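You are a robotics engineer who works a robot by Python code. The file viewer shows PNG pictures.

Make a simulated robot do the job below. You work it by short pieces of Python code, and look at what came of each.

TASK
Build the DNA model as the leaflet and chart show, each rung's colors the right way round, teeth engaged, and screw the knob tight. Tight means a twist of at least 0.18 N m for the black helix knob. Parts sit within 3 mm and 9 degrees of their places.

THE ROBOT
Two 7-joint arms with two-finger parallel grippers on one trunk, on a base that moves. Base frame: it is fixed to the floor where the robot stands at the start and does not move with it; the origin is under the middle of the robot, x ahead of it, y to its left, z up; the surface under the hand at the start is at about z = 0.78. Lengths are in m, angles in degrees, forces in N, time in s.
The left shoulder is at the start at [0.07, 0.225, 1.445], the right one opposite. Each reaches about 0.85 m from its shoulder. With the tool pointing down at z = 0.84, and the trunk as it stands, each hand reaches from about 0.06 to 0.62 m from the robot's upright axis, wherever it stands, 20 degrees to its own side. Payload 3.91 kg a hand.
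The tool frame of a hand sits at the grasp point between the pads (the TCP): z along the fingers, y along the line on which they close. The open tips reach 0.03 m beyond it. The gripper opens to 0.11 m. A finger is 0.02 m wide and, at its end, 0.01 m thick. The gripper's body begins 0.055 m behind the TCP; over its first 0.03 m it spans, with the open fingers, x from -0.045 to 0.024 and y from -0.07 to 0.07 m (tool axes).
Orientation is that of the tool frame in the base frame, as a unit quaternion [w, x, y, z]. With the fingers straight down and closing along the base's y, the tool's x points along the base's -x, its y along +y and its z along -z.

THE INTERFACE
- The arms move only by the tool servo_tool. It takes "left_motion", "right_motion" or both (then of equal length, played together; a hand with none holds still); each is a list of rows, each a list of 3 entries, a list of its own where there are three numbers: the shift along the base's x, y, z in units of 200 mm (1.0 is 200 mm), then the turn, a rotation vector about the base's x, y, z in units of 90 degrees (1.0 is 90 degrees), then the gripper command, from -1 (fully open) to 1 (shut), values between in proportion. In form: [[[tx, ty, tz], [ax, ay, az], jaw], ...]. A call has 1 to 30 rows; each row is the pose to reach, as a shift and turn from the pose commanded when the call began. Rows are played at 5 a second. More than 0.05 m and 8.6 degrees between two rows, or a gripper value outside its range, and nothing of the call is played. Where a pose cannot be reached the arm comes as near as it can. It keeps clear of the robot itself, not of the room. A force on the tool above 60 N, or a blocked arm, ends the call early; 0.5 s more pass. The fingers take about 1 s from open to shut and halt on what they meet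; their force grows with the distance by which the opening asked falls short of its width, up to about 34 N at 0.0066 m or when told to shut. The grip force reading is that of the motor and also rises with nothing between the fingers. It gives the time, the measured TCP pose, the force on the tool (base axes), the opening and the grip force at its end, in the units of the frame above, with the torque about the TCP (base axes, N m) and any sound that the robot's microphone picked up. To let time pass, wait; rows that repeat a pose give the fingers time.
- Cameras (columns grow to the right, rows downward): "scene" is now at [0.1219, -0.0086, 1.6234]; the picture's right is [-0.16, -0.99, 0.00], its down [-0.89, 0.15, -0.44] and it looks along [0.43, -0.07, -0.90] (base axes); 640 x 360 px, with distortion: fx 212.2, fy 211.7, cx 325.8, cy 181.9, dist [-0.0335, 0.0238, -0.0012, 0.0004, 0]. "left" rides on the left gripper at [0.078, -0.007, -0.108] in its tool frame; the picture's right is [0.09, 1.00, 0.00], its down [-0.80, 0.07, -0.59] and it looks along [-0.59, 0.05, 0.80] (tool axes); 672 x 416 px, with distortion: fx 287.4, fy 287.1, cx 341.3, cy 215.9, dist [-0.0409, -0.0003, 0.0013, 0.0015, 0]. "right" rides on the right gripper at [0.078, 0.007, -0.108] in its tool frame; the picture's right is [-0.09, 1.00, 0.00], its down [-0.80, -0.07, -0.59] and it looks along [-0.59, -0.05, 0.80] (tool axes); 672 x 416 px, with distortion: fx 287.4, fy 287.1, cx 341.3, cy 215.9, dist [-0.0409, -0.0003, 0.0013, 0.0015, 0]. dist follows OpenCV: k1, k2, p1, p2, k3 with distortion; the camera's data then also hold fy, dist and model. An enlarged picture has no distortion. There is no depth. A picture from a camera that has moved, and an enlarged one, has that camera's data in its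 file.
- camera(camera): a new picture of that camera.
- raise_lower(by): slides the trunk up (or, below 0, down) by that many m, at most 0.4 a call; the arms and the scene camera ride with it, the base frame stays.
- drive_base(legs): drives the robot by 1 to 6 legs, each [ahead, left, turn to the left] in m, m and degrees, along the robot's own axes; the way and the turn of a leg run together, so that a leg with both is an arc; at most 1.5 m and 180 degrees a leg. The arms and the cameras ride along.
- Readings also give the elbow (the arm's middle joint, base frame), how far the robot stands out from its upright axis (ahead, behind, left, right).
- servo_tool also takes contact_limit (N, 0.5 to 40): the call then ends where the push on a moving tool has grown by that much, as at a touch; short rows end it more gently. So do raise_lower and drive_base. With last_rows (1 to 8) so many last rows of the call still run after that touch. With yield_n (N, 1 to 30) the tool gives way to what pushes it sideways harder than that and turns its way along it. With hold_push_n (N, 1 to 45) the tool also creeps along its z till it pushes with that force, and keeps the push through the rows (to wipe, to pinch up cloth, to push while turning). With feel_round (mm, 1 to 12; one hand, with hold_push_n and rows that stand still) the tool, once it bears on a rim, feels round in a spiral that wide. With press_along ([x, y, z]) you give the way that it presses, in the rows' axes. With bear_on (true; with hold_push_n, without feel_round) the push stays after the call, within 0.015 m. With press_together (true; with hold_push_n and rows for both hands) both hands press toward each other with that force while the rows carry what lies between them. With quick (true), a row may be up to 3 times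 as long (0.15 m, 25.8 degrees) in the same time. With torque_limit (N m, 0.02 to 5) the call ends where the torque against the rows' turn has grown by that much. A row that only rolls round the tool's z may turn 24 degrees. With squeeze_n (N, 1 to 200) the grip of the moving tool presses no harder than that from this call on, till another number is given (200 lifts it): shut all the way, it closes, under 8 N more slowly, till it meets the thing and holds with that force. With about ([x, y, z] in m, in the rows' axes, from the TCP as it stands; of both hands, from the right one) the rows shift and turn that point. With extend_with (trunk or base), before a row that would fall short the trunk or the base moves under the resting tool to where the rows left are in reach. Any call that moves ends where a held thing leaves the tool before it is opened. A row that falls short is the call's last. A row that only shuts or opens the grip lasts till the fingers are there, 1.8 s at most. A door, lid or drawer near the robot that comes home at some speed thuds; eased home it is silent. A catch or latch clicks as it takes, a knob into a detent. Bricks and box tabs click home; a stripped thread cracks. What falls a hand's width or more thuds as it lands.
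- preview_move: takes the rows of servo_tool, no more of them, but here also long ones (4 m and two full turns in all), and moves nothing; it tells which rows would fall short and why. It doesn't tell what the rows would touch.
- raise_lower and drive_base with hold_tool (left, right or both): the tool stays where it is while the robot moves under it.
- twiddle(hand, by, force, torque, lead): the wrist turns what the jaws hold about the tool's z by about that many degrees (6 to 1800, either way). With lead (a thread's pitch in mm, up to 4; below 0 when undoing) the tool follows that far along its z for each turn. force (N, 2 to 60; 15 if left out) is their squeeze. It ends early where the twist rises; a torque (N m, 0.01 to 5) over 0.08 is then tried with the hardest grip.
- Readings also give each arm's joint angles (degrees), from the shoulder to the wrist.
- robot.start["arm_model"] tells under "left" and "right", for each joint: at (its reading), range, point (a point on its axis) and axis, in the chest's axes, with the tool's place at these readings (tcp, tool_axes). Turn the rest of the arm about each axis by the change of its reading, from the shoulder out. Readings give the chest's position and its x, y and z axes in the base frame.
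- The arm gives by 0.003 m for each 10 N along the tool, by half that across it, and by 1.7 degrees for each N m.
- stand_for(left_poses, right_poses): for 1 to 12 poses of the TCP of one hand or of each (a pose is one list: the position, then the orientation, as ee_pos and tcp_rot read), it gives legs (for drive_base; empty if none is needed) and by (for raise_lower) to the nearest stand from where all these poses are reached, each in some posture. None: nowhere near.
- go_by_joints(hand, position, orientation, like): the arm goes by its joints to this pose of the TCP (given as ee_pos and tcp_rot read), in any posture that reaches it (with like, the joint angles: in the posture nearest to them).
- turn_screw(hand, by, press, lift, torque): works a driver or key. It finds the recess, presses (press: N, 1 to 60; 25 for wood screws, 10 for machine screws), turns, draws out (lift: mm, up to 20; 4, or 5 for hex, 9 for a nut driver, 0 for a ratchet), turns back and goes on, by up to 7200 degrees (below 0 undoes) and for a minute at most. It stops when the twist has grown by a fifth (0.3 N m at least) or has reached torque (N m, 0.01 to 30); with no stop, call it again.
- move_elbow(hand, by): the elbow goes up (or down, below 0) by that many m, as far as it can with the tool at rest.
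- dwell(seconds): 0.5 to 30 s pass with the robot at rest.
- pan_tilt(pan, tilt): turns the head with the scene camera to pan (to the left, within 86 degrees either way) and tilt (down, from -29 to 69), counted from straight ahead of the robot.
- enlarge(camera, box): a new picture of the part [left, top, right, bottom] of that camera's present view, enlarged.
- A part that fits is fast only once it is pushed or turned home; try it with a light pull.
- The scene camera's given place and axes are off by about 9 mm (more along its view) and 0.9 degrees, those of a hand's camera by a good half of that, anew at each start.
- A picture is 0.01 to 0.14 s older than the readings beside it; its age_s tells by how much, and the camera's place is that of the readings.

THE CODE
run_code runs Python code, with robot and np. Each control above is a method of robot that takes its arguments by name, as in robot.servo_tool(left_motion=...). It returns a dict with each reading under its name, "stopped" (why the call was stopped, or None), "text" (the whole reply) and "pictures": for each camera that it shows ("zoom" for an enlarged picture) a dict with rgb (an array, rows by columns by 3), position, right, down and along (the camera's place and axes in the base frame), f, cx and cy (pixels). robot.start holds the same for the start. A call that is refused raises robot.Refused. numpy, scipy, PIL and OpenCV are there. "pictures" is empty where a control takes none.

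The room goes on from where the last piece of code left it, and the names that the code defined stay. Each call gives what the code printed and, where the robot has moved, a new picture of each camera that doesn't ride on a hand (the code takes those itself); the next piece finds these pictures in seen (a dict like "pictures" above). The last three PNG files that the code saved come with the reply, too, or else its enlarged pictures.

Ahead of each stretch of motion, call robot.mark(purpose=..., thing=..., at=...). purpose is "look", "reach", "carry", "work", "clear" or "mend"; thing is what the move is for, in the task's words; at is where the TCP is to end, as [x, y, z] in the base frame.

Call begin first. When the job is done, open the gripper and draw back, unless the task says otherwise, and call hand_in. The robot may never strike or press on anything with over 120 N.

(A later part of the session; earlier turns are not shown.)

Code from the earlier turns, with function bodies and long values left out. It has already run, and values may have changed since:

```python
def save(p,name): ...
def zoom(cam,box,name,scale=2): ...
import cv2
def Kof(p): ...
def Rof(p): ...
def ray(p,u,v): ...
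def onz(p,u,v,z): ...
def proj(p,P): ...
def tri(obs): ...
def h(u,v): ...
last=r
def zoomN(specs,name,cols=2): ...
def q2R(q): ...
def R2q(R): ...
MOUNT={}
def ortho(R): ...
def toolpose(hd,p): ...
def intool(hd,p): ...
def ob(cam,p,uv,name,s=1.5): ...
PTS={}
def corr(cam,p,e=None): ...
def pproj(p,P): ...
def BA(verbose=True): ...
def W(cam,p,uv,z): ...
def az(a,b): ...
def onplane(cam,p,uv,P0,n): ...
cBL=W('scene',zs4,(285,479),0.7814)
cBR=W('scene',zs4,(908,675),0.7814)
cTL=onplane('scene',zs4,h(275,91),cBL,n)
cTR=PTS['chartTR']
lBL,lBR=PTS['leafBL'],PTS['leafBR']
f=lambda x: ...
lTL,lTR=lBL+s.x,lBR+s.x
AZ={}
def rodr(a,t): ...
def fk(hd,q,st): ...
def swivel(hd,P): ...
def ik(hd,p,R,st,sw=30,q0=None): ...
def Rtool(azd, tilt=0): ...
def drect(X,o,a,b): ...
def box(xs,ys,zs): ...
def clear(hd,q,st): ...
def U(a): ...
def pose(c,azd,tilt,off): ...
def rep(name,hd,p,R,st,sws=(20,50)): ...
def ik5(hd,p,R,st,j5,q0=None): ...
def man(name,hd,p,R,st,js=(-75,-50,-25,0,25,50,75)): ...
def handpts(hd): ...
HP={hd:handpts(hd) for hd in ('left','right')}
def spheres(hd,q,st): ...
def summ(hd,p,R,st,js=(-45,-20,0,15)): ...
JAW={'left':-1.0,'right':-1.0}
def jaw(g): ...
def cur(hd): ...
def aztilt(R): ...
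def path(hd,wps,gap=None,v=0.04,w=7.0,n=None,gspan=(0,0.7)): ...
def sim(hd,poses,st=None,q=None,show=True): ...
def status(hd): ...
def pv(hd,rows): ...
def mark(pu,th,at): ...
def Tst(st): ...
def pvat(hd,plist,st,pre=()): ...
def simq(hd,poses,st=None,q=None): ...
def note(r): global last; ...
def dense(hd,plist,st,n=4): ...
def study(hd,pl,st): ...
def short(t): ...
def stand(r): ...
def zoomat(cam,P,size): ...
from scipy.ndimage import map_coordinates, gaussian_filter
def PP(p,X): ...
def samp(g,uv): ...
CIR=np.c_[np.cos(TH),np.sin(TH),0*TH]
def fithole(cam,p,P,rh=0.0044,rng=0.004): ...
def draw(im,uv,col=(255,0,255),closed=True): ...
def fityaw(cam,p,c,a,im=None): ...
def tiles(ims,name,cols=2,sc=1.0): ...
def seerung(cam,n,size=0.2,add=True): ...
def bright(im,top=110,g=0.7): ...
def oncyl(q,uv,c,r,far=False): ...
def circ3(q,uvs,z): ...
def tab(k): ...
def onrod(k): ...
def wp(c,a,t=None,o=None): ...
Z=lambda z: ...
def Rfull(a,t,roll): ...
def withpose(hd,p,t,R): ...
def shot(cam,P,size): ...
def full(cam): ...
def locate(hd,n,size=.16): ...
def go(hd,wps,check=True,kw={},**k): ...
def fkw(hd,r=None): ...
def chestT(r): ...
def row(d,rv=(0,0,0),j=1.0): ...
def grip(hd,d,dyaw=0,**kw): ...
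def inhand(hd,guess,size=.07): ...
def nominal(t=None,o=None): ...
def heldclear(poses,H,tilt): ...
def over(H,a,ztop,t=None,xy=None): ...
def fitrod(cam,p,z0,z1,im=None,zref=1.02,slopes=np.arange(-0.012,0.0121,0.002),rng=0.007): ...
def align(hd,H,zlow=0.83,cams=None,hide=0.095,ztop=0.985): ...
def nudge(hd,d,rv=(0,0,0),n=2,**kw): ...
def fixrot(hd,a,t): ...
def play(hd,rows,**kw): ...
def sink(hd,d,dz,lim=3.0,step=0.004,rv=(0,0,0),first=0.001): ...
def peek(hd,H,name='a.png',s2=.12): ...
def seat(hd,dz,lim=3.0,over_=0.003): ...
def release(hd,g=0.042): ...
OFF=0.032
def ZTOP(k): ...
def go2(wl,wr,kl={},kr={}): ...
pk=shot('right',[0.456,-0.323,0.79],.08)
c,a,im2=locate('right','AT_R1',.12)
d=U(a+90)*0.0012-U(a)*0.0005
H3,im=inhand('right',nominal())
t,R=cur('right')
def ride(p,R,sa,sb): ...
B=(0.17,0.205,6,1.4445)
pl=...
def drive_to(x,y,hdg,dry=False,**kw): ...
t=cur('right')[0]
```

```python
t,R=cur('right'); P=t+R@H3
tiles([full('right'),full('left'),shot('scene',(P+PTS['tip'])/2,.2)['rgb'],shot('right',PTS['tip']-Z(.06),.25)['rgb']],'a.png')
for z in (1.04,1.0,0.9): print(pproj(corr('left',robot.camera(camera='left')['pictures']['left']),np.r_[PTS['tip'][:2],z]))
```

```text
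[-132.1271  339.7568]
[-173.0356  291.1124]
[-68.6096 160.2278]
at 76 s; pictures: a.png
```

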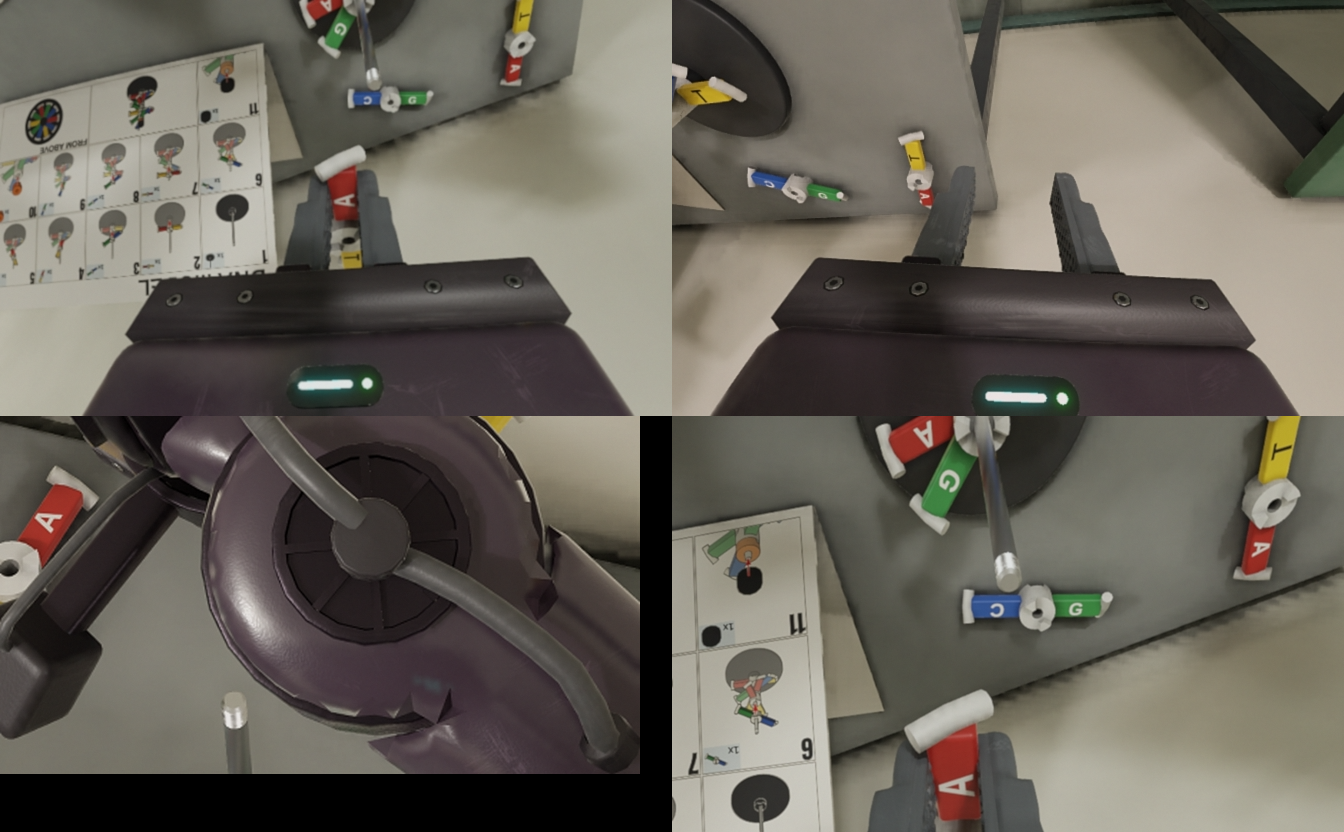

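```python
wr=[over(H3,151,1.044,16.8,xy=[0.6445,0.300])]
rows,poses=path('right',wr,v=.03); q=sim('right',poses)
def occl(hd,q,P,st=None):
    X,r,nm=spheres(hd,q,stand(last) if st is None else st); o=corr('scene',robot.camera(camera='scene')['pictures']['scene'])['position']; d=P-o; L=np.linalg.norm(d); d/=L; s=np.clip((X-o)@d,0,L); D=np.linalg.norm(X-o-s[:,None]*d,axis=1)-r; return round(D.min()*1000),nm[D.argmin()]
print(occl('right',q,PTS['tip']+Z(.03)))
def campose(hd,cp,a,t): return (np.array(cp)-Rtool(a,t)@MOUNT[hd][1],a,t)
base_pic=robot.camera(camera='left')['pictures']['left']
for cp,a,t_ in (([.63,.54,1.07],132,40),([.64,.56,1.06],130,38),([.62,.56,1.05],135,40)):
    w=campose('left',cp,a,t_); p=withpose('left',base_pic,w[0],Rtool(a,t_)); print(w,[np.round(pproj(corr('left',p),np.r_[PTS['tip'][:2],z])) for z in (1.045,1.01,0.9)])
    rows,poses=path('left',[w],v=.03); sim('left',poses); pv('left',rows)
```

```text
sim right 5 err0 [  26   -3  -59   85   18 -103   74] {}
(-13, 'fore')
(array([0.7231, 0.4474, 1.0369]), 132, 40) [array([ 96., 234.]), array([109., 184.]), array([147.,  52.])]
sim left 8 err0 [ 27 -18  47  76 -67 -81 -27] {}
preview: every row is in reach
(array([0.729 , 0.4652, 1.0223]), 130, 38) [array([ 86., 261.]), array([100., 213.]), array([139.,  86.])]
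sim left 8 err0 [ 28 -13  45  70 -66 -79 -29] {}
preview: every row is in reach
(array([0.7178, 0.4724, 1.0169]), 135, 40) [array([ 79., 265.]), array([ 92., 215.]), array([130.,  83.])]
sim left 7 err0 [ 24 -13  45  74 -66 -75 -25] {}
preview: every row is in reach
at 76 s; pictures: scene
```

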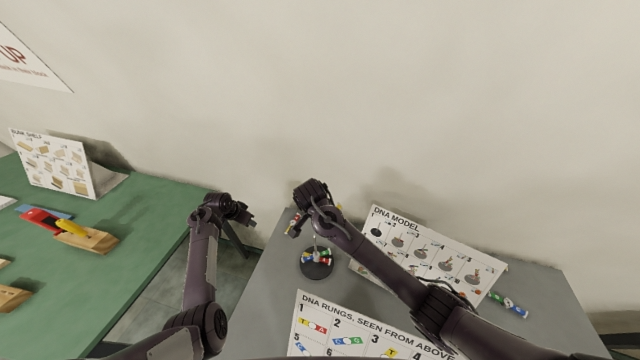

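```python
WL=campose('left',[.685,.54,1.07],120,34)
p=withpose('left',base_pic,WL[0],Rtool(120,34)); print(WL,[np.round(pproj(corr('left',p),np.r_[PTS['tip'][:2],z])) for z in (1.045,1.01,0.9)])
go2([WL],wr,kl=dict(v=.03),kr=dict(v=.03))
note(robot.dwell(seconds=0.5))
Hn,im=inhand('right',H3); t,R=cur('right'); P=t+R@Hn; print(P)
pL=shot('left',PTS['tip']+Z(.008),.11)
tiles([full('left'),pL['rgb'],shot('scene',P,.12)['rgb'],full('right')],'a.png')
```

```text
(array([0.7547, 0.4337, 1.0234]), 120, 34) [array([ 82., 265.]), array([ 99., 213.]), array([146.,  87.])]
sim left 9 err0 [ 33 -10  37  60 -60 -81 -34] {}
sim right 9 err0 [  26   -3  -59   85   18 -103   74] {}
every row is in reach
left [0.753  0.4332 1.025 ] az 120.1 tilt 33.9 roll -0.2 gap 0.0416 gf 0.0 F [-0.6, -0.7, 0.5] M [0.01, -0.01, -0.02] q [ 33 -11  38  61 -62 -82 -33] {}
right [0.6078 0.3202 1.0548] az 151.0 tilt 17.0 roll 0.1 gap 0.0137 gf 33.5 F [0.1, -0.1, -0.3] M [-0.01, 0.02, 0.0] q [  26   -2  -60   86   18 -103   74] {}
left_mean force : [-0.24, -0.06, -0.09]
right_mean force : [0.32, -0.11, -0.3]
in hand [-34.9581  -0.2088  23.1778] r 4.43 s 0.79
[0.643  0.3005 1.0427]
at 79 s; pictures: scene, a.png
```

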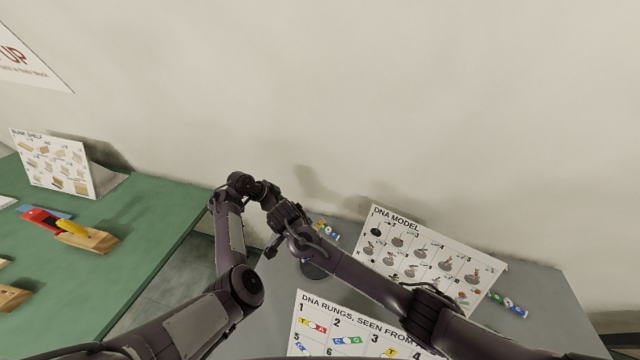

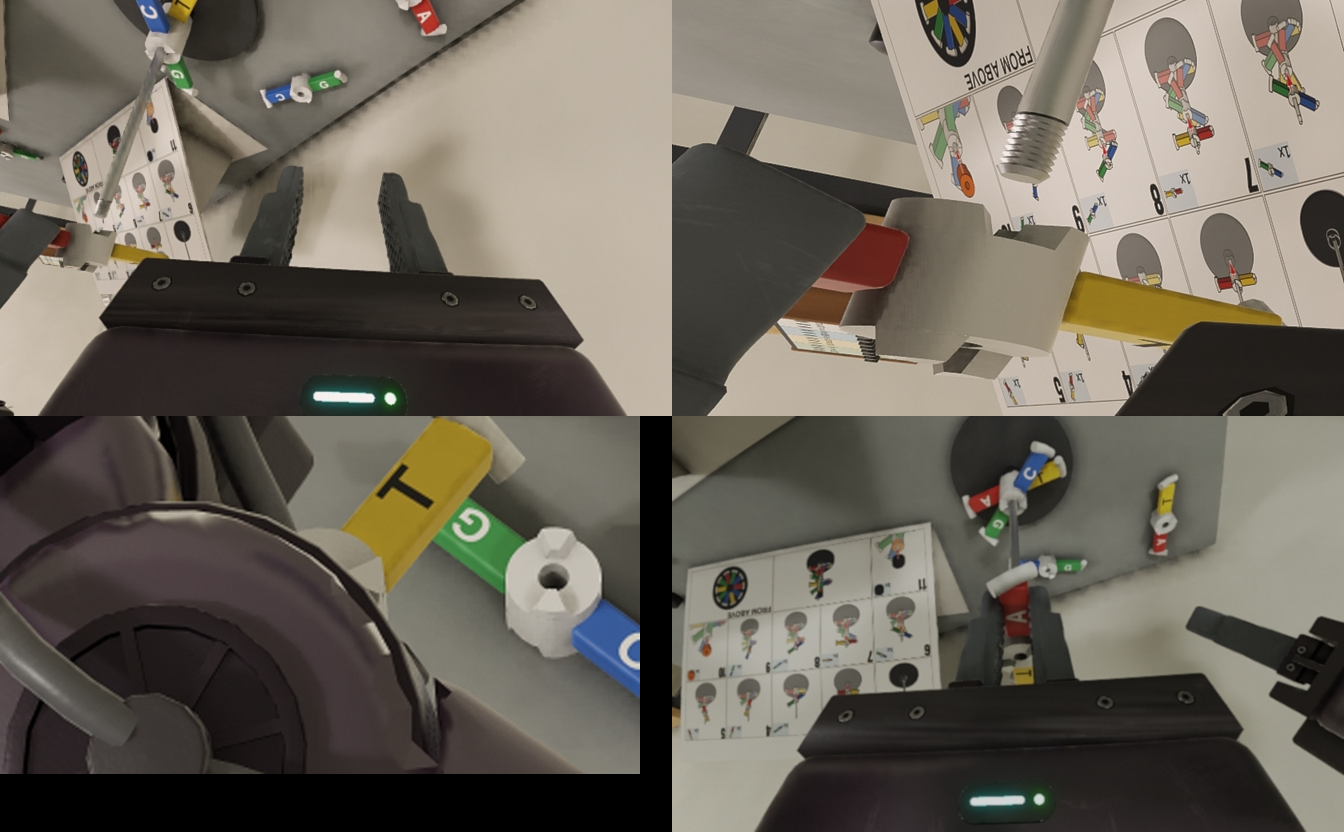

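```python
def side(cam,z0=0.985,z1=1.05,half=0.03,ppm=8,size=None):
    p=shot(cam,np.r_[PTS['tip'][:2],(z0+z1)/2],size or max(.11,(z1-z0)*2.1)); q=corr(cam,p); T=np.r_[PTS['tip'][:2],0]; d=T-q['position']; d[2]=0; d/=np.linalg.norm(d); n=np.array([-d[1],d[0],0])
    tt=np.arange(half,-half,-0.001/ppm); zs=np.arange(z1,z0,-0.001/ppm); uv=PP(q,T+zs[:,None,None]*Z(1)+tt[None,:,None]*n).astype(np.float32)
    im=cv2.remap(p['rgb'],uv[...,0],uv[...,1],cv2.INTER_CUBIC); return dict(im=im,tt=tt,zs=zs,n=n,ppm=ppm)
def pair(S,zr,r0,r1,rng=0.006,im=None):
    g=gaussian_filter(np.log(S['im'].astype(float)+8),(1,1,0)); sel=np.zeros(len(S['zs']),bool)
    for a,b in zr: sel|=(S['zs']>a)&(S['zs']<b)
    pr=np.sqrt(np.linalg.norm(np.gradient(g[sel],axis=1),axis=2)).mean(0); best=(-1,); tt=S['tt']
    for k in range(int(2*r0*S['ppm']),int(2*r1*S['ppm'])+1):
        c=(tt[:-k]+tt[k:])/2; sc=np.where(np.abs(c)<rng,pr[:-k]*pr[k:],0); i=sc.argmax(); best=max(best,(sc[i],c[i],k/2/S['ppm'],i,k))
    if im is not None:
        for x in (best[3],best[3]+best[4]): im[sel,x]=(0,255,0)
    return best[1],best[2]
def align2(hd,H,zlow,other,h=0.022,hr=14.0,own=True,hide=0.095):
    t,R=cur(hd); P=t+R@H; S=side(other); im=S['im'].copy()
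    cr,rr=pair(S,[(1.0,1.009)],3.4,4.1,im=im); ch,rh=pair(S,[(P[2]-h+.001,P[2]-h+.006),(P[2]-.006,P[2]-.001)],hr-.5,hr+.5,im=im)
    print('side n',np.round(S['n'][:2],2),'rod %.2f r %.2f hub %.2f r %.2f need %.2f'%(cr*1000,rr,ch*1000,rh,(cr-ch)*1000))
    A=[S['n'][:2]];b=[cr-ch];ims=[cv2.resize(im,None,fx=.8,fy=.8,interpolation=cv2.INTER_AREA)]
    if own:
        z1=min(.985,P[2]-hide); pr=shot(hd,np.r_[PTS['tip'][:2],(zlow+z1)/2+0.01],max(0.12,(z1-zlow)*1.5+0.03)); i2=pr['rgb'].copy(); n,X,X0,s,r,ql=fitrod(hd,pr,zlow,z1,i2,slopes=np.arange(-.004,.0041,.002))
        A.append(n[:2]); b.append(((X+X0)/2-P)@n); ims.append(i2); print('own n',np.round(n[:2],2),'slope %.3f r %.2f q %.0f need %.2f'%(s,r*1000,ql,b[-1]*1000))
    d=np.linalg.lstsq(np.array(A),np.array(b),rcond=None)[0]; print('shift needed',np.round(d*1000,2)); return np.r_[d,0],ims,S
d,ims,S=align2('right',Hn,0.875,'left'); tiles(ims,'a.png')
g=S['im'].astype(float).mean(2); sel=(S['zs']>1.002)&(S['zs']<1.012); i0=np.abs(S['tt']-pair(S,[(1.0,1.009)],3.4,4.1)[0]).argmin(); pr=g[sel,i0-8:i0+8].mean(1); pr-=gaussian_filter(pr,6); F=np.abs(np.fft.rfft(pr,4096)); print('pitch mm',4096/(F[200:].argmax()+200)/8)
```

```text
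side n [ 0.99 -0.16] rod -0.50 r 3.88 hub -1.75 r 14.00 need 1.25
own n [0.52 0.86] slope 0.000 r 4.00 q 16 need -0.69
shift needed [ 1.03 -1.43]
pitch mm 1.2641975308641975
at 79 s; pictures: a.png
```

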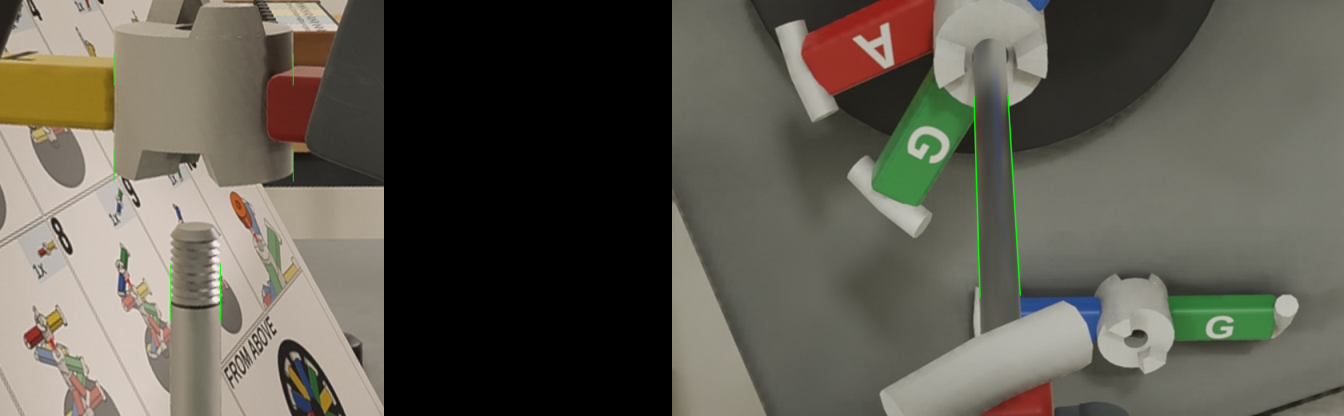

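```python
nudge('right',d*1.5-Z(.004),n=3)
d,ims,S=align2('right',Hn,0.875,'left')
if np.linalg.norm(d)<0.0011:
    r=sink('right',d*0.8,0.03); t,R=cur('right'); P=t+R@Hn; print(P)
    zs_=np.linspace(0.012,P[2]-ZTOP(3)+.002,12); pv('right',[row(-Z(z)) for z in zs_]); sim('right',[(t-Z(z),R) for z in zs_])
    ims=[ims[0],shot('right',P,.07)['rgb']]
tiles(ims,'a.png',sc=.6)
```

```text
right [0.6107 0.319  1.0538] az 151.0 tilt 17.0 roll 0.1 gap 0.0137 gf 34.2 F [-0.2, -0.6, 0.3] M [0.0, 0.04, -0.02] q [  26   -2  -59   86   18 -102   74] {}
  chest [0.1694, 0.2093, 1.4451] t 79.9
side n [ 0.99 -0.16] rod -0.50 r 3.88 hub 0.44 r 13.81 need -0.94
own n [0.52 0.85] slope 0.000 r 3.95 q 13 need 1.08
shift needed [-0.67  1.67]
at 80 s; pictures: scene, a.png
```

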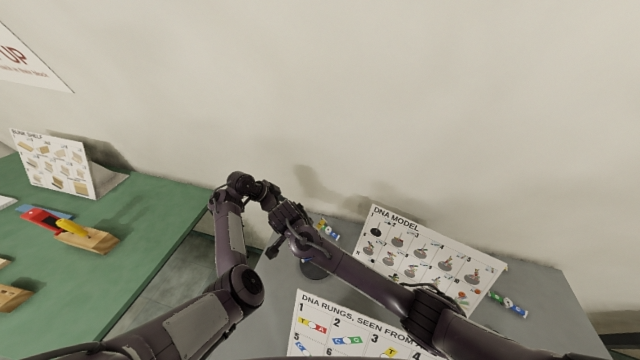

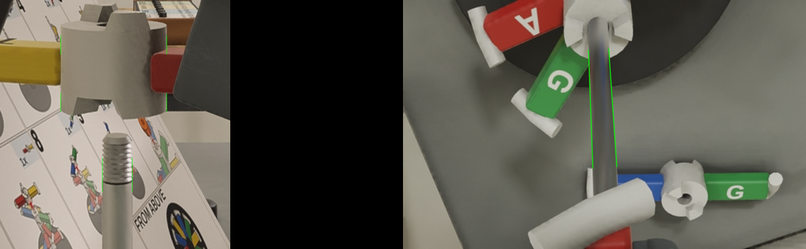

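```python
nudge('right',d*0.9-Z(.002),n=3)
d,ims,S=align2('right',Hn,0.875,'left')
if np.linalg.norm(d)<0.0013:
    r=sink('right',d*0.7,0.03); t,R=cur('right'); P=t+R@Hn; print(P)
    zs_=np.linspace(0.012,P[2]-ZTOP(3)+.002,12); pv('right',[row(-Z(z)) for z in zs_]); sim('right',[(t-Z(z),R) for z in zs_])
    ims=[ims[0],shot('right',P,.07)['rgb']]
tiles(ims,'a.png',sc=.6)
```

```text
right [0.6106 0.3199 1.0517] az 151.0 tilt 17.0 roll 0.1 gap 0.0137 gf 33.4 F [0.1, -0.1, 0.2] M [0.0, 0.0, 0.03] q [  26   -2  -59   86   18 -102   74] {}
  chest [0.1694, 0.2095, 1.4451] t 80.6
side n [ 0.99 -0.16] rod -0.50 r 3.88 hub 0.12 r 13.88 need -0.63
own n [0.52 0.85] slope 0.000 r 3.95 q 13 need 0.11
shift needed [-0.56  0.47]
STOPPED: stopped in row 9 (right hand): the force on the tool changed by as much as was asked; the commanded pose now lies on the row's line, as far along as the tool got
stopped in row 9 (right hand) : the force on the tool changed by as much as was asked; the commanded pose now lies on the row's line, as far along as the tool got
right [0.6089 0.3198 1.0285] az 151.0 tilt 16.9 roll 0.1 gap 0.0137 gf 34.0 F [-0.9, -0.7, -0.9] M [0.03, -0.01, -0.03] q [ 24  -2 -60  83  19 -99  74] {}
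  chest [0.1698, 0.2096, 1.4451] t 82.9
[0.6439 0.3001 1.0165]
preview: every row is in reach
sim right 12 err0 [ 20  -9 -57  56  16 -75  76] {'chart': (11, 'j5', 11), 'rodarm': (33, 'flange', 11), 'rodhand': (10, 'hand', 6)}
at 83 s; pictures: scene, a.png
```

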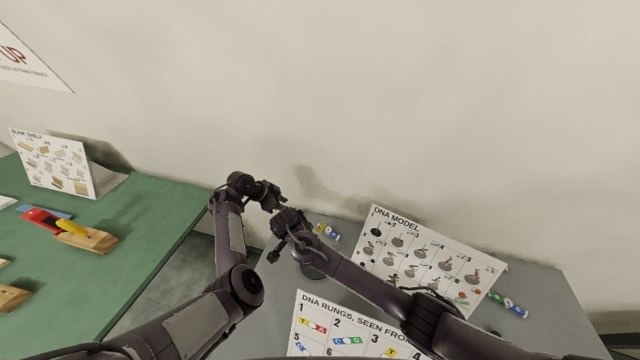

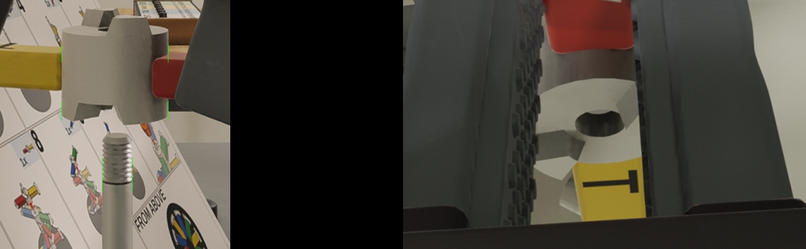

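```python
S=side('left',z0=.97,z1=1.035)
def slide(hd,dz,lim=5,d=(0,0,0)):
    n=int(np.ceil(dz/0.012)); return play(hd,[row((np.array(d)-Z(dz))*(i+1)/n,j=JAW[hd]) for i in range(n)],contact_limit=lim)
slide('right',P[2]-0.915)
t,R=cur('right'); P=t+R@Hn; print(P)
sim('right',[(t-Z(z),R) for z in np.linspace(.01,P[2]-ZTOP(3)+.002,4)])
man('3','right',t-Z(P[2]-ZTOP(3)),R,stand(last),js=(-20,-10,0,10,20))
tiles([cv2.resize(S['im'],None,fx=.8,fy=.8),shot('left',P,.25)['rgb'][::-1,::-1]],'a.png',sc=.75)
```

```text
right [0.6086 0.3207 0.9277] az 151.0 tilt 17.0 roll 0.1 gap 0.0137 gf 33.7 F [0.0, -0.5, -0.1] M [0.01, 0.03, -0.02] q [ 21  -6 -59  66  18 -82  75] {'chart': (29, 'j5'), 'rodarm': (45, 'flange'), 'rodhand': (12, 'hand')}
  chest [0.1692, 0.2093, 1.4451] t 87.3
[0.6437 0.301  0.9157]
sim right 4 err0 [ 21  -9 -57  56  17 -75  76] {'chart': (10, 'j5', 3), 'rodarm': (34, 'flange', 2), 'rodhand': (11, 'hand', 0)}
3 sw32 [ 28  -5 -62  56 -20 -75 113] {'rodarm': (34, 'flange')}
3 sw26 [ 25  -5 -60  57 -10 -76 103] {'rodarm': (34, 'flange')}
3 sw22 [ 23  -6 -59  57   0 -76  93] {'chart': (32, 'j5'), 'rodarm': (34, 'flange')}
3 sw17 [ 22  -8 -58  57  10 -76  83] {'chart': (19, 'j5'), 'rodarm': (34, 'flange')}
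3 sw12 [ 20 -10 -57  56  20 -75  72] {'chart': (6, 'j5'), 'rodarm': (34, 'flange')}
at 87 s; pictures: scene, a.png
```

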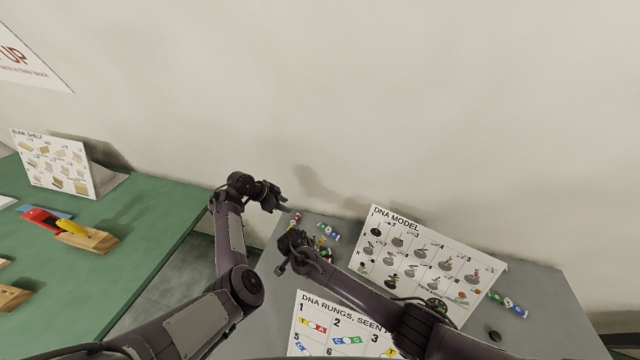

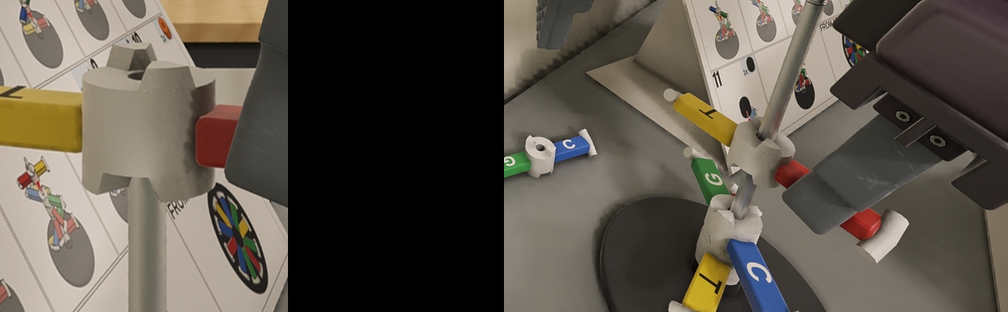

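```python
def overlay(hd,P,size,names=('j5','j6','fore'),cam='scene'):
    p=shot(cam,P,size); q=corr(cam,p); im=p['rgb'].copy(); X,r_,nm=spheres(hd,np.array(last[hd+'_joint angles']),stand(last))
    for x,rr,n_ in zip(X,r_,nm):
        if n_ not in names: continue
        if rr==0: cv2.circle(im,tuple(int(v) for v in pproj(q,x)),1,(255,255,0),-1); continue
        d=x-q['position'];d/=np.linalg.norm(d);a=np.cross(d,[1,0,0]);a/=np.linalg.norm(a);b=np.cross(d,a)
        if d@q['along']>0.3: draw(im,PP(q,x+rr*(CIR[:,:1]*a+CIR[:,1:2]*b)),(0,255,255))
    draw(im,PP(q,np.array([cTL,cTR])),(255,0,0),False); draw(im,PP(q,np.array([lBL,lTL,lTR,lBR])),(255,0,0),False); return im
tiles([overlay('right',[.5,.28,1.08],.4,('j5','j6','hand'))],'a.png',1,1.5)
print(fk('right',np.array(last['right_joint angles']),stand(last))[0]-cur('right')[0])
```

```text
[-0.0007  0.0008  0.0042]
at 87 s; pictures: a.png
```

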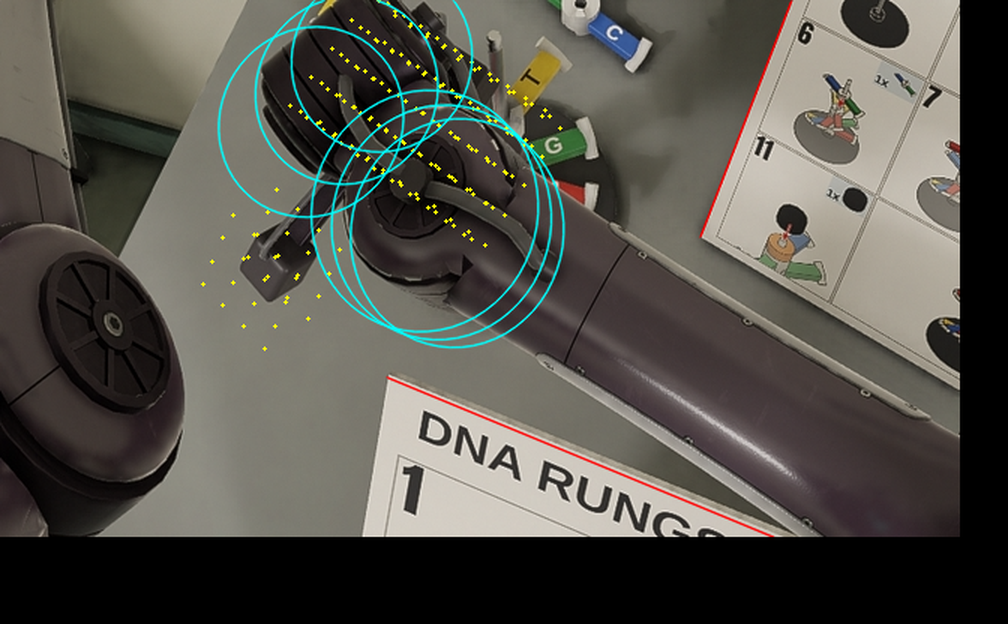

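```python
seat('right',P[2]-ZTOP(3),lim=5,over_=0.0015)
t,R=cur('right'); P=t+R@Hn; print(P,ZTOP(3))
tiles([shot('left',P-Z(.015),.13)['rgb'][::-1,::-1],shot('scene',P-Z(.02),.12)['rgb']],'a.png')
```

```text
sim right 8 err0 [ 21  -9 -57  56  17 -75  76] {'chart': (10, 'j5', 6), 'rodarm': (34, 'flange', 2), 'rodhand': (11, 'hand', 0)}
right [0.6093 0.3195 0.8896] az 150.8 tilt 16.9 roll 0.3 gap 0.0137 gf 34.2 F [1.2, -0.5, 4.2] M [-0.05, -0.09, 0.01] q [ 22  -7 -59  59   8 -76  86] {'chart': (23, 'j5'), 'rodarm': (34, 'flange'), 'rodhand': (10, 'hand')}
  chest [0.1706, 0.2073, 1.4451] t 90.0
[0.6443 0.2997 0.8776] 0.8772000000000001
at 90 s; pictures: scene, a.png
```

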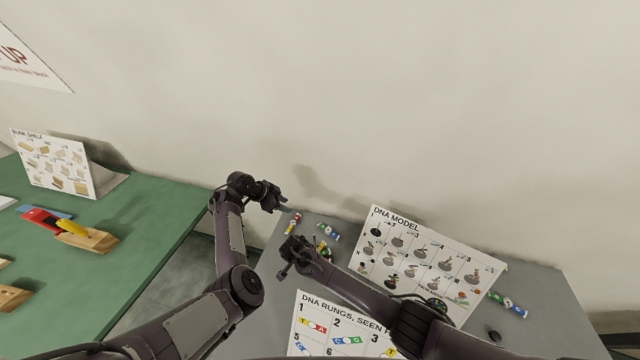

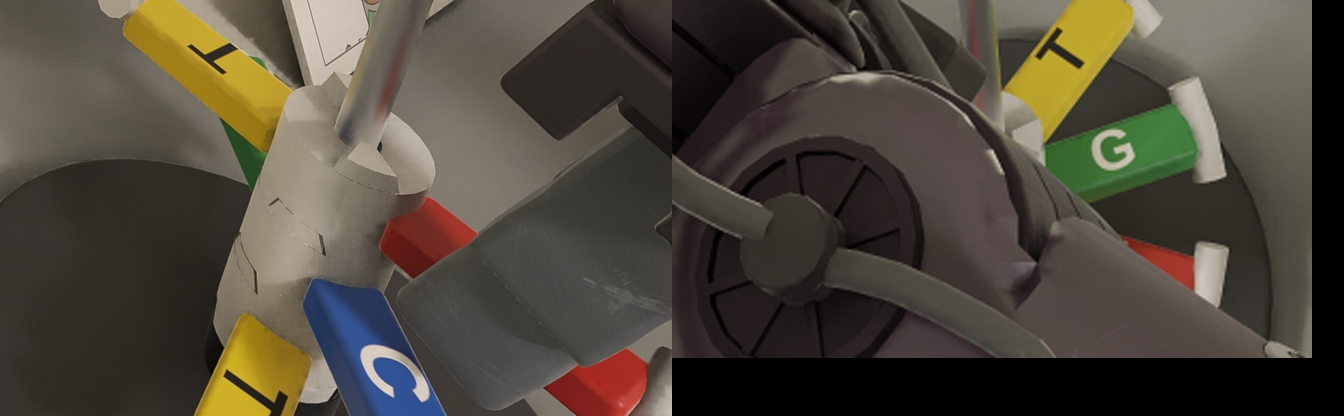

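```python
def handpts(hd,held=None):
    Rm,pm=MOUNT[hd]
    body=box(np.linspace(-.045,.024,5),np.linspace(-.056,.056,11),[-.055,-.085,-.1])
    cam=box(np.linspace(-.018,.018,4),np.linspace(-.018,.018,4),[0.002,-.026])@Rm+pm
    fing=box([-.01,.01],[-.035,.035],[.03,0,-.03])
    return np.vstack([body,cam,fing]+([held] if held is not None else []))
def sethold(hd,H=None,tilt=0):
    if H is None: HP[hd]=handpts(hd); return
    R=Rtool(0,tilt); HP[hd]=handpts(hd,H+box([-.057,-.03,.03,.057],[-.014,.014],[-.022,0])@R)
sethold('left');sethold('right')
t,R=cur('right')
mark('clear','A-T rung 3',t+Z(.17))
release('right')
FAR=-0.034
wr=[(t+Z(.03)+U(151)*.005,151,17),([.598,.318,1.05],158,18),([.615,.14,1.06],185,22),([.56,-.09,1.05],160,22),([.49,-.29,1.01],115,14),wp(tab('CG_R2')+Z(.10),59.1,0,FAR)]
wl=[wp(tab('AT_L1')+Z(.10),160.8)]
rows,poses=path('right',wr); qr=sim('right',poses); pv('right',rows)
rows,poses=path('left',wl); ql=sim('left',poses); pv('left',rows)
st=stand(last); s2=st[:3]+(st[3]-.055,)
sim('right',[pose(tab('CG_R2')+Z(z),59.1,0,FAR) for z in (.045,.02,0)],s2,qr); sim('left',[pose(tab('AT_L1')+Z(z),160.8,17,OFF) for z in (.045,.02,0)],s2,ql)
```

```text
left_mean force : [0.06, 0.06, 0.0]
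right_mean force : [-0.02, -0.13, 0.05]
right [0.6096 0.3197 0.8899] az 150.8 tilt 17.0 roll -0.1 gap 0.0419 gf 0.1 F [0.0, 0.5, 0.5] M [0.0, 0.04, -0.01] q [ 22  -7 -59  58   8 -76  86] {'chart': (24, 'j5'), 'rodarm': (33, 'flange'), 'rodhand': (9, 'hand')}
  chest [0.1709, 0.2076, 1.445] t 91.8
sim right 30 err0 [ 16  24  59  51  13 -79  52] {'chart': (26, 'j5', 0), 'leaf': (32, 'hand', 19), 'rodarm': (37, 'flange', 0), 'rodhand': (12, 'hand', 0)}
preview: every row is in reach
sim left 9 err0 [ 29  -2   2  48 -11 -61 -16] {}
preview: every row is in reach
sim right 3 err0 [ 19  27  60  36  11 -69  53] {'chart': (36, 'upper', 0), 'leaf': (66, 'fore', 2)}
sim left 3 err0 [ 35  -1   1  31  -9 -51 -18] {}
at 92 s; pictures: scene
```

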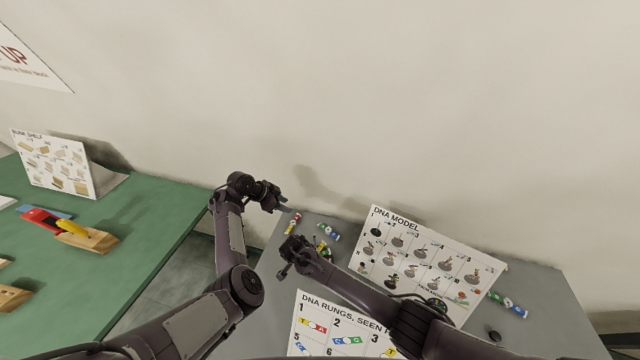

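```python
wr=[(t+Z(.035)+U(151)*.005,151,17),([.598,.318,1.05],158,18),([.61,.14,1.06],180,22),([.545,-.09,1.05],158,21),([.48,-.30,1.01],115,13),wp(tab('CG_R2')+Z(.10),59.1,0,FAR)]
mark('reach','A-T rung 4',wp(tab('AT_L1'),160.8)[0])
go2(wl,wr)
st=stand(last); s2=st[:3]+(st[3]-.055,)
for hd in ('left','right'): print(clear(hd,np.array(last[hd+'_joint angles']),s2))
tiles([full('left'),full('right')],'a.png',sc=.75)
```

```text
sim left 30 err0 [ 29  -2   2  48 -11 -61 -16] {}
sim right 30 err0 [ 17  24  59  50  16 -79  49] {'chart': (26, 'j5', 0), 'leaf': (41, 'hand', 19), 'rodarm': (36, 'flange', 0), 'rodhand': (12, 'hand', 0)}
right hand would fall short: row 16 (row 16: the arm would meet the robot's body; short by 0.005 m and 1.0 degrees; another posture of the arm reaches the last pose; with extend_with the robot looks for a place from which the rows are in reach)
Traceback (most recent call last):
  File "code70", line 3, in <module>
    go2(wl,wr)
    ~~~^^^^^^^
  File "code56", line 5, in go2
    if not t.startswith('every'): raise RuntimeError('reach')
                                  ^^^^^^^^^^^^^^^^^^^^^^^^^^^
RuntimeError: reach
at 92 s; pictures: scene
```

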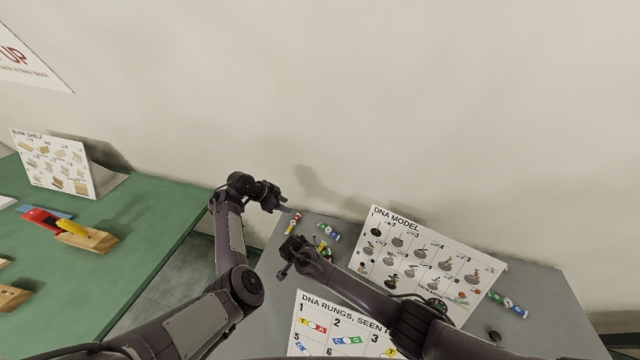

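```python
wr=[(t+Z(.035)+U(151)*.005,151,17),([.598,.318,1.05],158,18),([.615,.14,1.055],185,25),([.555,-.09,1.04],160,26),([.48,-.30,1.01],115,15),wp(tab('CG_R2')+Z(.10),59.1,0,FAR)]
go2(wl,wr)
st=stand(last); s2=st[:3]+(st[3]-.055,)
for hd in ('left','right'): print(clear(hd,np.array(last[hd+'_joint angles']),s2))
tiles([full('left'),full('right')],'a.png',sc=.75)
```

```text
sim left 30 err0 [ 29  -2   2  48 -11 -61 -16] {}
sim right 30 err0 [ 15  24  59  51   4 -79  61] {'chart': (27, 'j5', 0), 'leaf': (39, 'hand', 19), 'rodarm': (36, 'flange', 0), 'rodhand': (12, 'hand', 0)}
every row is in reach
left [0.7743 0.4499 0.9128] az 160.4 tilt 16.6 roll 0.3 gap 0.0416 gf 0.1 F [-0.8, -0.3, -1.1] M [0.01, 0.01, 0.02] q [ 29  -1   1  48 -12 -62 -15] {}
right [ 0.5455 -0.4332  0.9108] az 59.3 tilt -0.2 roll -0.0 gap 0.0419 gf 0.0 F [0.6, 0.3, 0.1] M [0.01, 0.0, 0.01] q [ 14  24  59  52   3 -79  62] {}
{'chart': (105, 'fore'), 'leaf': (257, 'hand'), 'wall': (104, 'hand'), 'rodarm': (122, 'j6'), 'rodhand': (123, 'hand')}
{'chart': (38, 'upper'), 'leaf': (78, 'hand'), 'wall': (160, 'hand'), 'rodarm': (476, 'upper'), 'rodhand': (635, 'hand')}
at 99 s; pictures: scene, a.png
```

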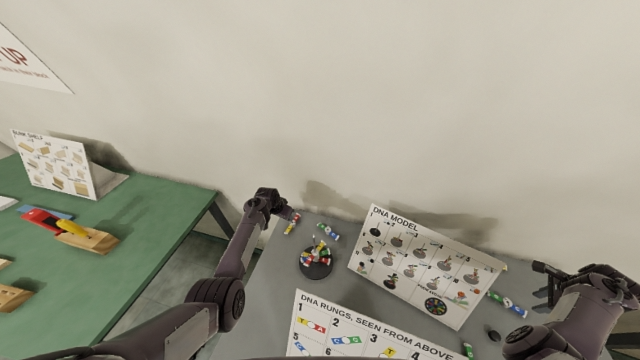

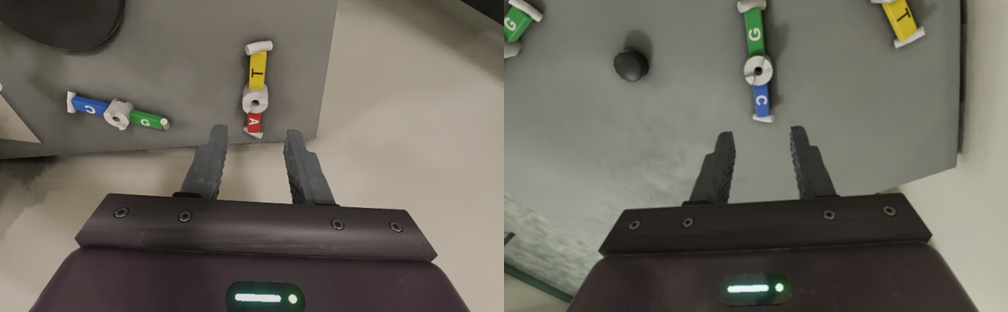

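```python
FAR=-0.035; AZ['CG_R2']=59.1
pk2=shot('right',[0.456,-0.323,0.79],.08)
note(robot.raise_lower(by=-0.055))
cl,al,iml=locate('left','AT_L1'); cr,ar,imr=locate('right','CG_R2')
assert abs(al-160.8)<2 and abs(ar-59.1)<2
go2([wp(cl+Z(.0015),al)],[wp(cr,ar,0,FAR)],kl=dict(v=.015),kr=dict(v=.015))
cl,al,iml=locate('left','AT_L1',.12); cr,ar,imr=locate('right','CG_R2',.2)
dl=wp(cl,al)[0]-cur('left')[0]; dr=wp(cr,ar,0,FAR)[0]-cur('right')[0]
for d,a in ((dl,al),(dr,ar)): print(d*1000,d@U(a)*1000,d@U(a+90)*1000)
tiles([iml,imr],'a.png',sc=.75)
```

```text
locate AT_L1 [0.812  0.4354 0.8009] [ 0.8 -0.3] r 4.42 s 0.63 az 161.6 lat -0.2
locate CG_R2 [ 0.5608 -0.4055  0.8009] [-1.6 -1.8] r 4.30 s 0.85 az 60.1 lat 0.0
sim left 5 err0 [ 35  -1   1  31  -9 -50 -17] {}
sim right 5 err0 [ 16  28  58  37   0 -70  64] {'chart': (39, 'upper', 0)}
every row is in reach
left [0.7756 0.4483 0.8137] az 162.0 tilt 17.1 roll 0.0 gap 0.0416 gf 0.1 F [0.2, -1.4, 0.1] M [0.02, 0.01, -0.04] q [ 34  -1   1  34  -9 -52 -17] {}
right [ 0.5446 -0.4358  0.8128] az 59.7 tilt -0.6 roll 0.1 gap 0.0419 gf 0.1 F [0.8, 0.0, 0.3] M [0.0, -0.01, 0.04] q [ 17  28  59  37   0 -70  63] {'chart': (58, 'upper')}
locate AT_L1 [0.8109 0.4358 0.8009] [-0.3  0.1] r 4.39 s 0.61 az 162.1 lat -0.7
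locate CG_R2 [ 0.5623 -0.4046  0.8009] [-0.1 -0.9] r 4.28 s 0.84 az 60.2 lat -0.0
[-1.81   -0.5471 -0.8494] 1.5550537240812359 1.0757887730175517
[0.3193 0.8424 1.0957] 0.8897268214383592 0.1412006489585376
at 102 s; pictures: scene, a.png
```

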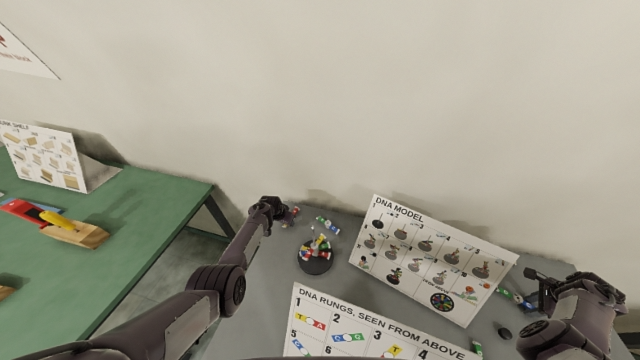

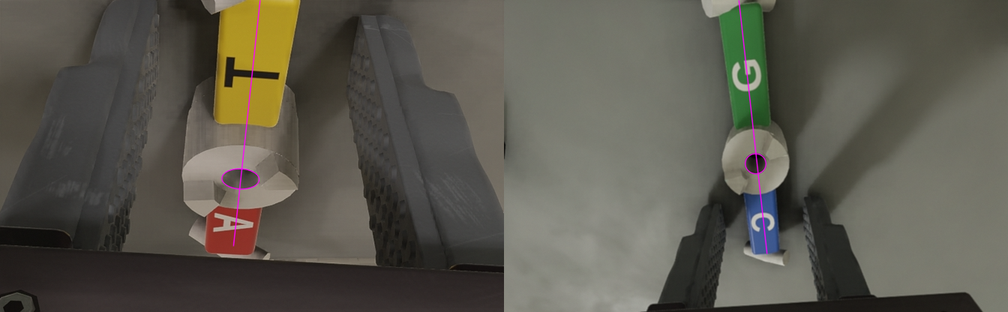

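```python
def griprows(hd,d,rv=(0,0,0)):
    j0=JAW[hd]; rv=np.array(rv,float); return [row(d*.6,rv*.6,j0+.04),row(d,rv,j0+.15),row(d,rv,min(1,j0+.3)),row(d,rv,min(1,j0+.45)),row(d,rv,1)]
dl=U(al)*0.001+U(al+90)*0.0008; dr=U(ar)*0.0005-Z(.0012)
note(robot.servo_tool(left_motion=griprows('left',dl),right_motion=griprows('right',dr,fixrot('right',60.2,-0.1)))); JAW.update(left=1.0,right=1.0); status('left'); status('right')
note(robot.raise_lower(by=float(last['trunk travel left (down, up)'][1]))); status('left'); status('right')
H4,im=inhand('left',nominal()); H5,im5=inhand('right',nominal(0,FAR)); sethold('left',H4,17); sethold('right',H5,0)
tiles([im,full('right')],'a.png',sc=.75)
for wps in ([([.765,.44,.95],135,17),([.73,.40,1.05],85,17),over(H4,45,1.05,17),over(H4,7,1.044,17)],[([.76,.44,.93],100,17),([.72,.40,1.0],50,17),([.70,.37,1.06],20,17),over(H4,7,1.044,17)]):
    rows,poses=path('left',wps); heldclear(poses,H4,17); q=sim('left',poses); pv('left',rows)
    pl=[poses[i] for i in range(1,len(poses),2)]+[poses[-1]]+[(poses[-1][0]-Z(z),poses[-1][1]) for z in np.arange(.02,.151,.0183)]
    print(len(pl),short(pvat('left',pl,stand(last)))); sim('left',pl[-8:],q=q)
```

```text
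left_mean force : [-0.06, 0.1, 0.09]
right_mean force : [-0.05, -0.15, 0.53]
left [0.7726 0.448  0.8149] az 161.8 tilt 17.3 roll -0.2 gap 0.014 gf 34.3 F [0.1, -0.1, 0.2] M [-0.02, -0.03, -0.03] q [ 33  -1   1  35  -9 -52 -16] {}
right [ 0.5439 -0.4333  0.8122] az 60.3 tilt 0.3 roll 0.1 gap 0.0138 gf 34.1 F [1.4, -0.1, 1.6] M [0.09, -0.02, 0.02] q [ 16  28  58  38   1 -70  63] {'chart': (56, 'upper')}
left [0.7735 0.4484 0.8673] az 161.9 tilt 17.3 roll -0.1 gap 0.0139 gf 34.0 F [-0.4, -0.5, 0.8] M [0.02, 0.03, -0.01] q [ 33  -2   1  35  -9 -52 -17] {}
right [ 0.5442 -0.4346  0.8653] az 60.4 tilt 0.5 roll -0.0 gap 0.0138 gf 33.6 F [0.0, -0.5, 0.4] M [-0.03, 0.0, -0.03] q [ 16  28  58  38   0 -69  64] {}
in hand [-31.3532   0.1103  22.0709] r 4.35 s 0.73
in hand [34.0318 -0.3063 13.0088] r 4.52 s 0.57
held vs rod mm 9 row 24
sim left 25 err1 [  30  -15   -7   66  -11 -115 -153] {'wall': (47, 'hand', 0), 'rodhand': (10, 'hand', 15)}
preview: every row is in reach
21 row 20, 21  joint 3 at its end (1 is at the shoulder) 0.018 0.0
sim left 8 err0 [  37  -13   -9   32   -9  -87 -155] {'rodarm': (30, 'flange', 7), 'rodhand': (5, 'hand', 5)}
held vs rod mm 9 row 24
sim left 25 err14 [  56  -14   22   17  -84 -115  -87] {'wall': (46, 'hand', 0), 'rodhand': (14, 'hand', 22)}
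preview: every row is in reach
21 row 20, 21  joint 3 at its end (1 is at the shoulder) 0.018 0.0
sim left 8 err5 [  48  -10  -13   14  -40  -77 -126] {'wall': (66, 'hand', 0), 'rodarm': (30, 'flange', 7), 'rodhand': (5, 'hand', 5)}
at 105 s; pictures: scene, a.png
```

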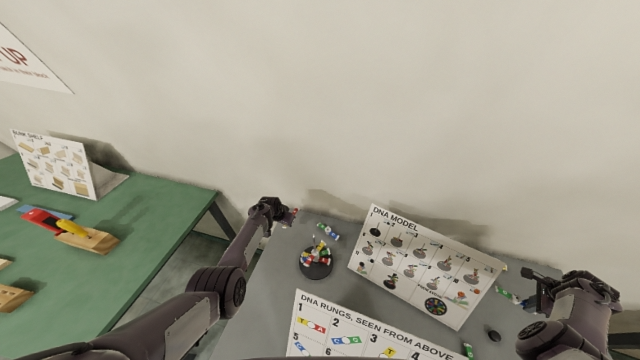

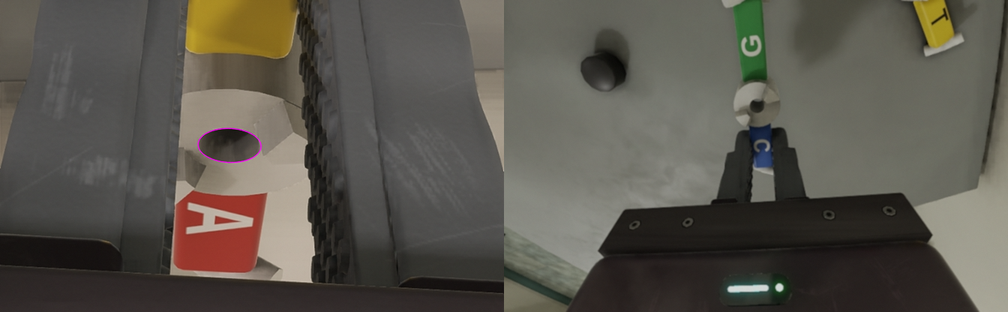

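```python
t,R=cur('left'); H4,im=inhand('left',H4+R.T@(-Z(.0018)-U(162)*.003)); sethold('left',H4,17.3)
mark('carry','A-T rung 4',over(H4,7,ZTOP(4))[0])
wl=[([.765,.44,.95],135,17.3),([.725,.395,1.055],85,17.3),over(H4,55,1.044,17.3,xy=[.6435,.2995])]
wr=[([.53,-.43,.93],80,3)]
heldclear(path('left',wl)[1],H4,17)
go2(wl,wr)
note(robot.dwell(seconds=0.5))
Hn,im=inhand('left',H4)
d,ims=align('left',Hn,zlow=0.895); tiles(ims,'a.png',sc=0.6)
st=stand(last); print(clear('right',np.array(last['right_joint angles']),st[:3]+(st[3]-.05,)))
```

```text
in hand [-33.5824   0.2103  24.648 ] r 4.43 s 0.74
held vs rod mm 8 row 14
sim left 18 err1 [  24  -23   16   77  -38 -115  -97] {'wall': (44, 'hand', 0), 'rodhand': (10, 'hand', 15)}
sim right 18 err0 [  8  21  59  62 -10 -82  55] {'leaf': (52, 'hand', 16)}
every row is in reach
left [0.6654 0.3305 1.0597] az 54.7 tilt 17.3 roll -0.4 gap 0.0139 gf 34.0 F [-0.1, 0.3, -0.8] M [0.0, -0.02, 0.03] q [  86   20 -109   72  -66   20   12] {'rodhand': (28, 'hand')}
right [ 0.5293 -0.4298  0.9296] az 79.9 tilt 2.8 roll 0.2 gap 0.0138 gf 33.9 F [0.9, 0.7, 0.4] M [0.01, 0.0, -0.03] q [  8  21  60  62 -10 -82  54] {'leaf': (55, 'hand')}
left_mean force : [-0.18, -0.28, -0.47]
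right_mean force : [-0.18, -0.13, -0.22]
in hand [-33.6616   0.097   24.673 ] r 4.43 s 0.73
left n=[ 0.84 -0.54] rod-model -1.8 slope 0.002 r 3.90 q 34.6 | hole-reading [-0.  0.] r 4.41 s 0.70 | need -1.01
scene n=[-0.25  0.97] rod-model -0.5 slope -0.002 r 4.00 q 16.9 | hole-reading [ 0.9 -1.9] r 4.40 s 0.69 | need 2.70
shift needed mm [0.72 2.95] by readings [1.9 1.7] pending [0. 0. 0.]
{'chart': (31, 'upper'), 'leaf': (59, 'hand'), 'wall': (184, 'hand'), 'rodarm': (482, 'upper'), 'rodhand': (622, 'hand')}
at 112 s; pictures: scene, a.png
```

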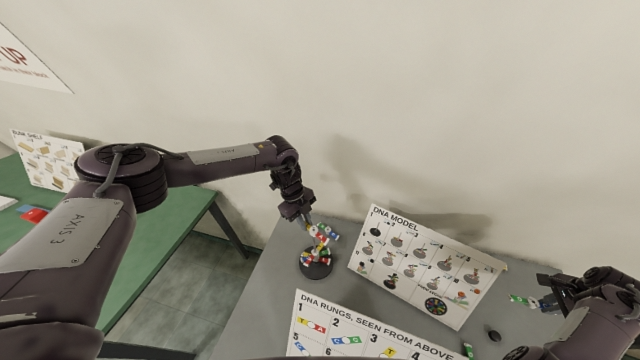

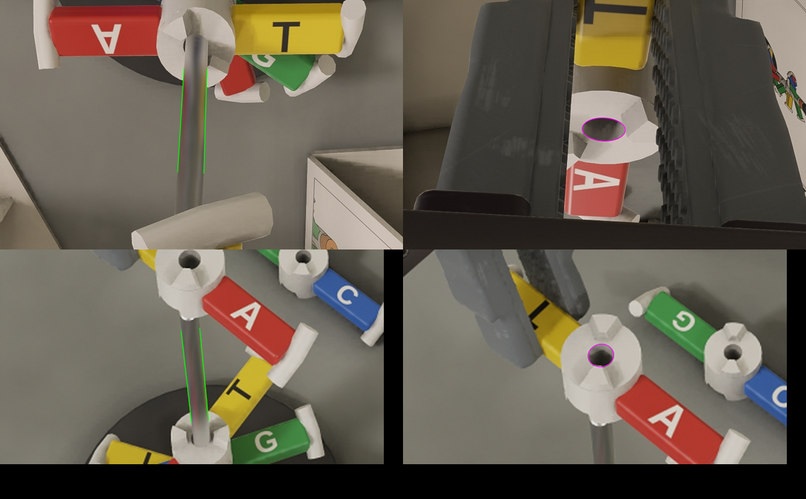

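```python
nudge('left',d*0.9-Z(.005),n=3)
d,ims=align('left',Hn,zlow=0.895)
if np.linalg.norm(d)<0.0012:
    r=sink('left',d*0.7,0.03,lim=4); ims=[ims[3],shot('left',cur('left')[0]+cur('left')[1]@Hn,.07)['rgb']]
t,R=cur('left'); P=t+R@Hn; print(P)
tiles(ims,'a.png',sc=.6)
```

```text
left [0.6663 0.3324 1.0536] az 54.9 tilt 17.4 roll -0.1 gap 0.0139 gf 34.0 F [-0.2, 0.4, -0.5] M [-0.01, -0.03, 0.0] q [  85   20 -110   71  -65   20   11] {'rodhand': (28, 'hand')}
  chest [0.1709, 0.2036, 1.4446] t 113.0
left n=[ 0.85 -0.53] rod-model -2.1 slope 0.000 r 3.90 q 31.9 | hole-reading [-0.  0.] r 4.43 s 0.70 | need -0.97
scene n=[-0.25  0.97] rod-model -0.4 slope -0.002 r 4.00 q 16.6 | hole-reading [ 2.7 -0.9] r 4.41 s 0.70 | need 0.75
shift needed mm [-0.67  0.63] by readings [1.3 0. ] pending [0. 0. 0.]
STOPPED: stopped in row 9 (left hand): the force on the tool changed by as much as was asked; the commanded pose now lies on the row's line, as far along as the tool got
stopped in row 9 (left hand) : the force on the tool changed by as much as was asked; the commanded pose now lies on the row's line, as far along as the tool got
left [0.6659 0.3344 1.0309] az 54.9 tilt 17.4 roll -0.1 gap 0.0139 gf 33.6 F [0.8, -1.5, -0.4] M [-0.04, -0.03, 0.02] q [  83   20 -110   68  -64   19   10] {'rodhand': (27, 'hand')}
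  chest [0.171, 0.203, 1.4446] t 115.3
[0.6433 0.302  1.0174]
at 115 s; pictures: scene, a.png
```

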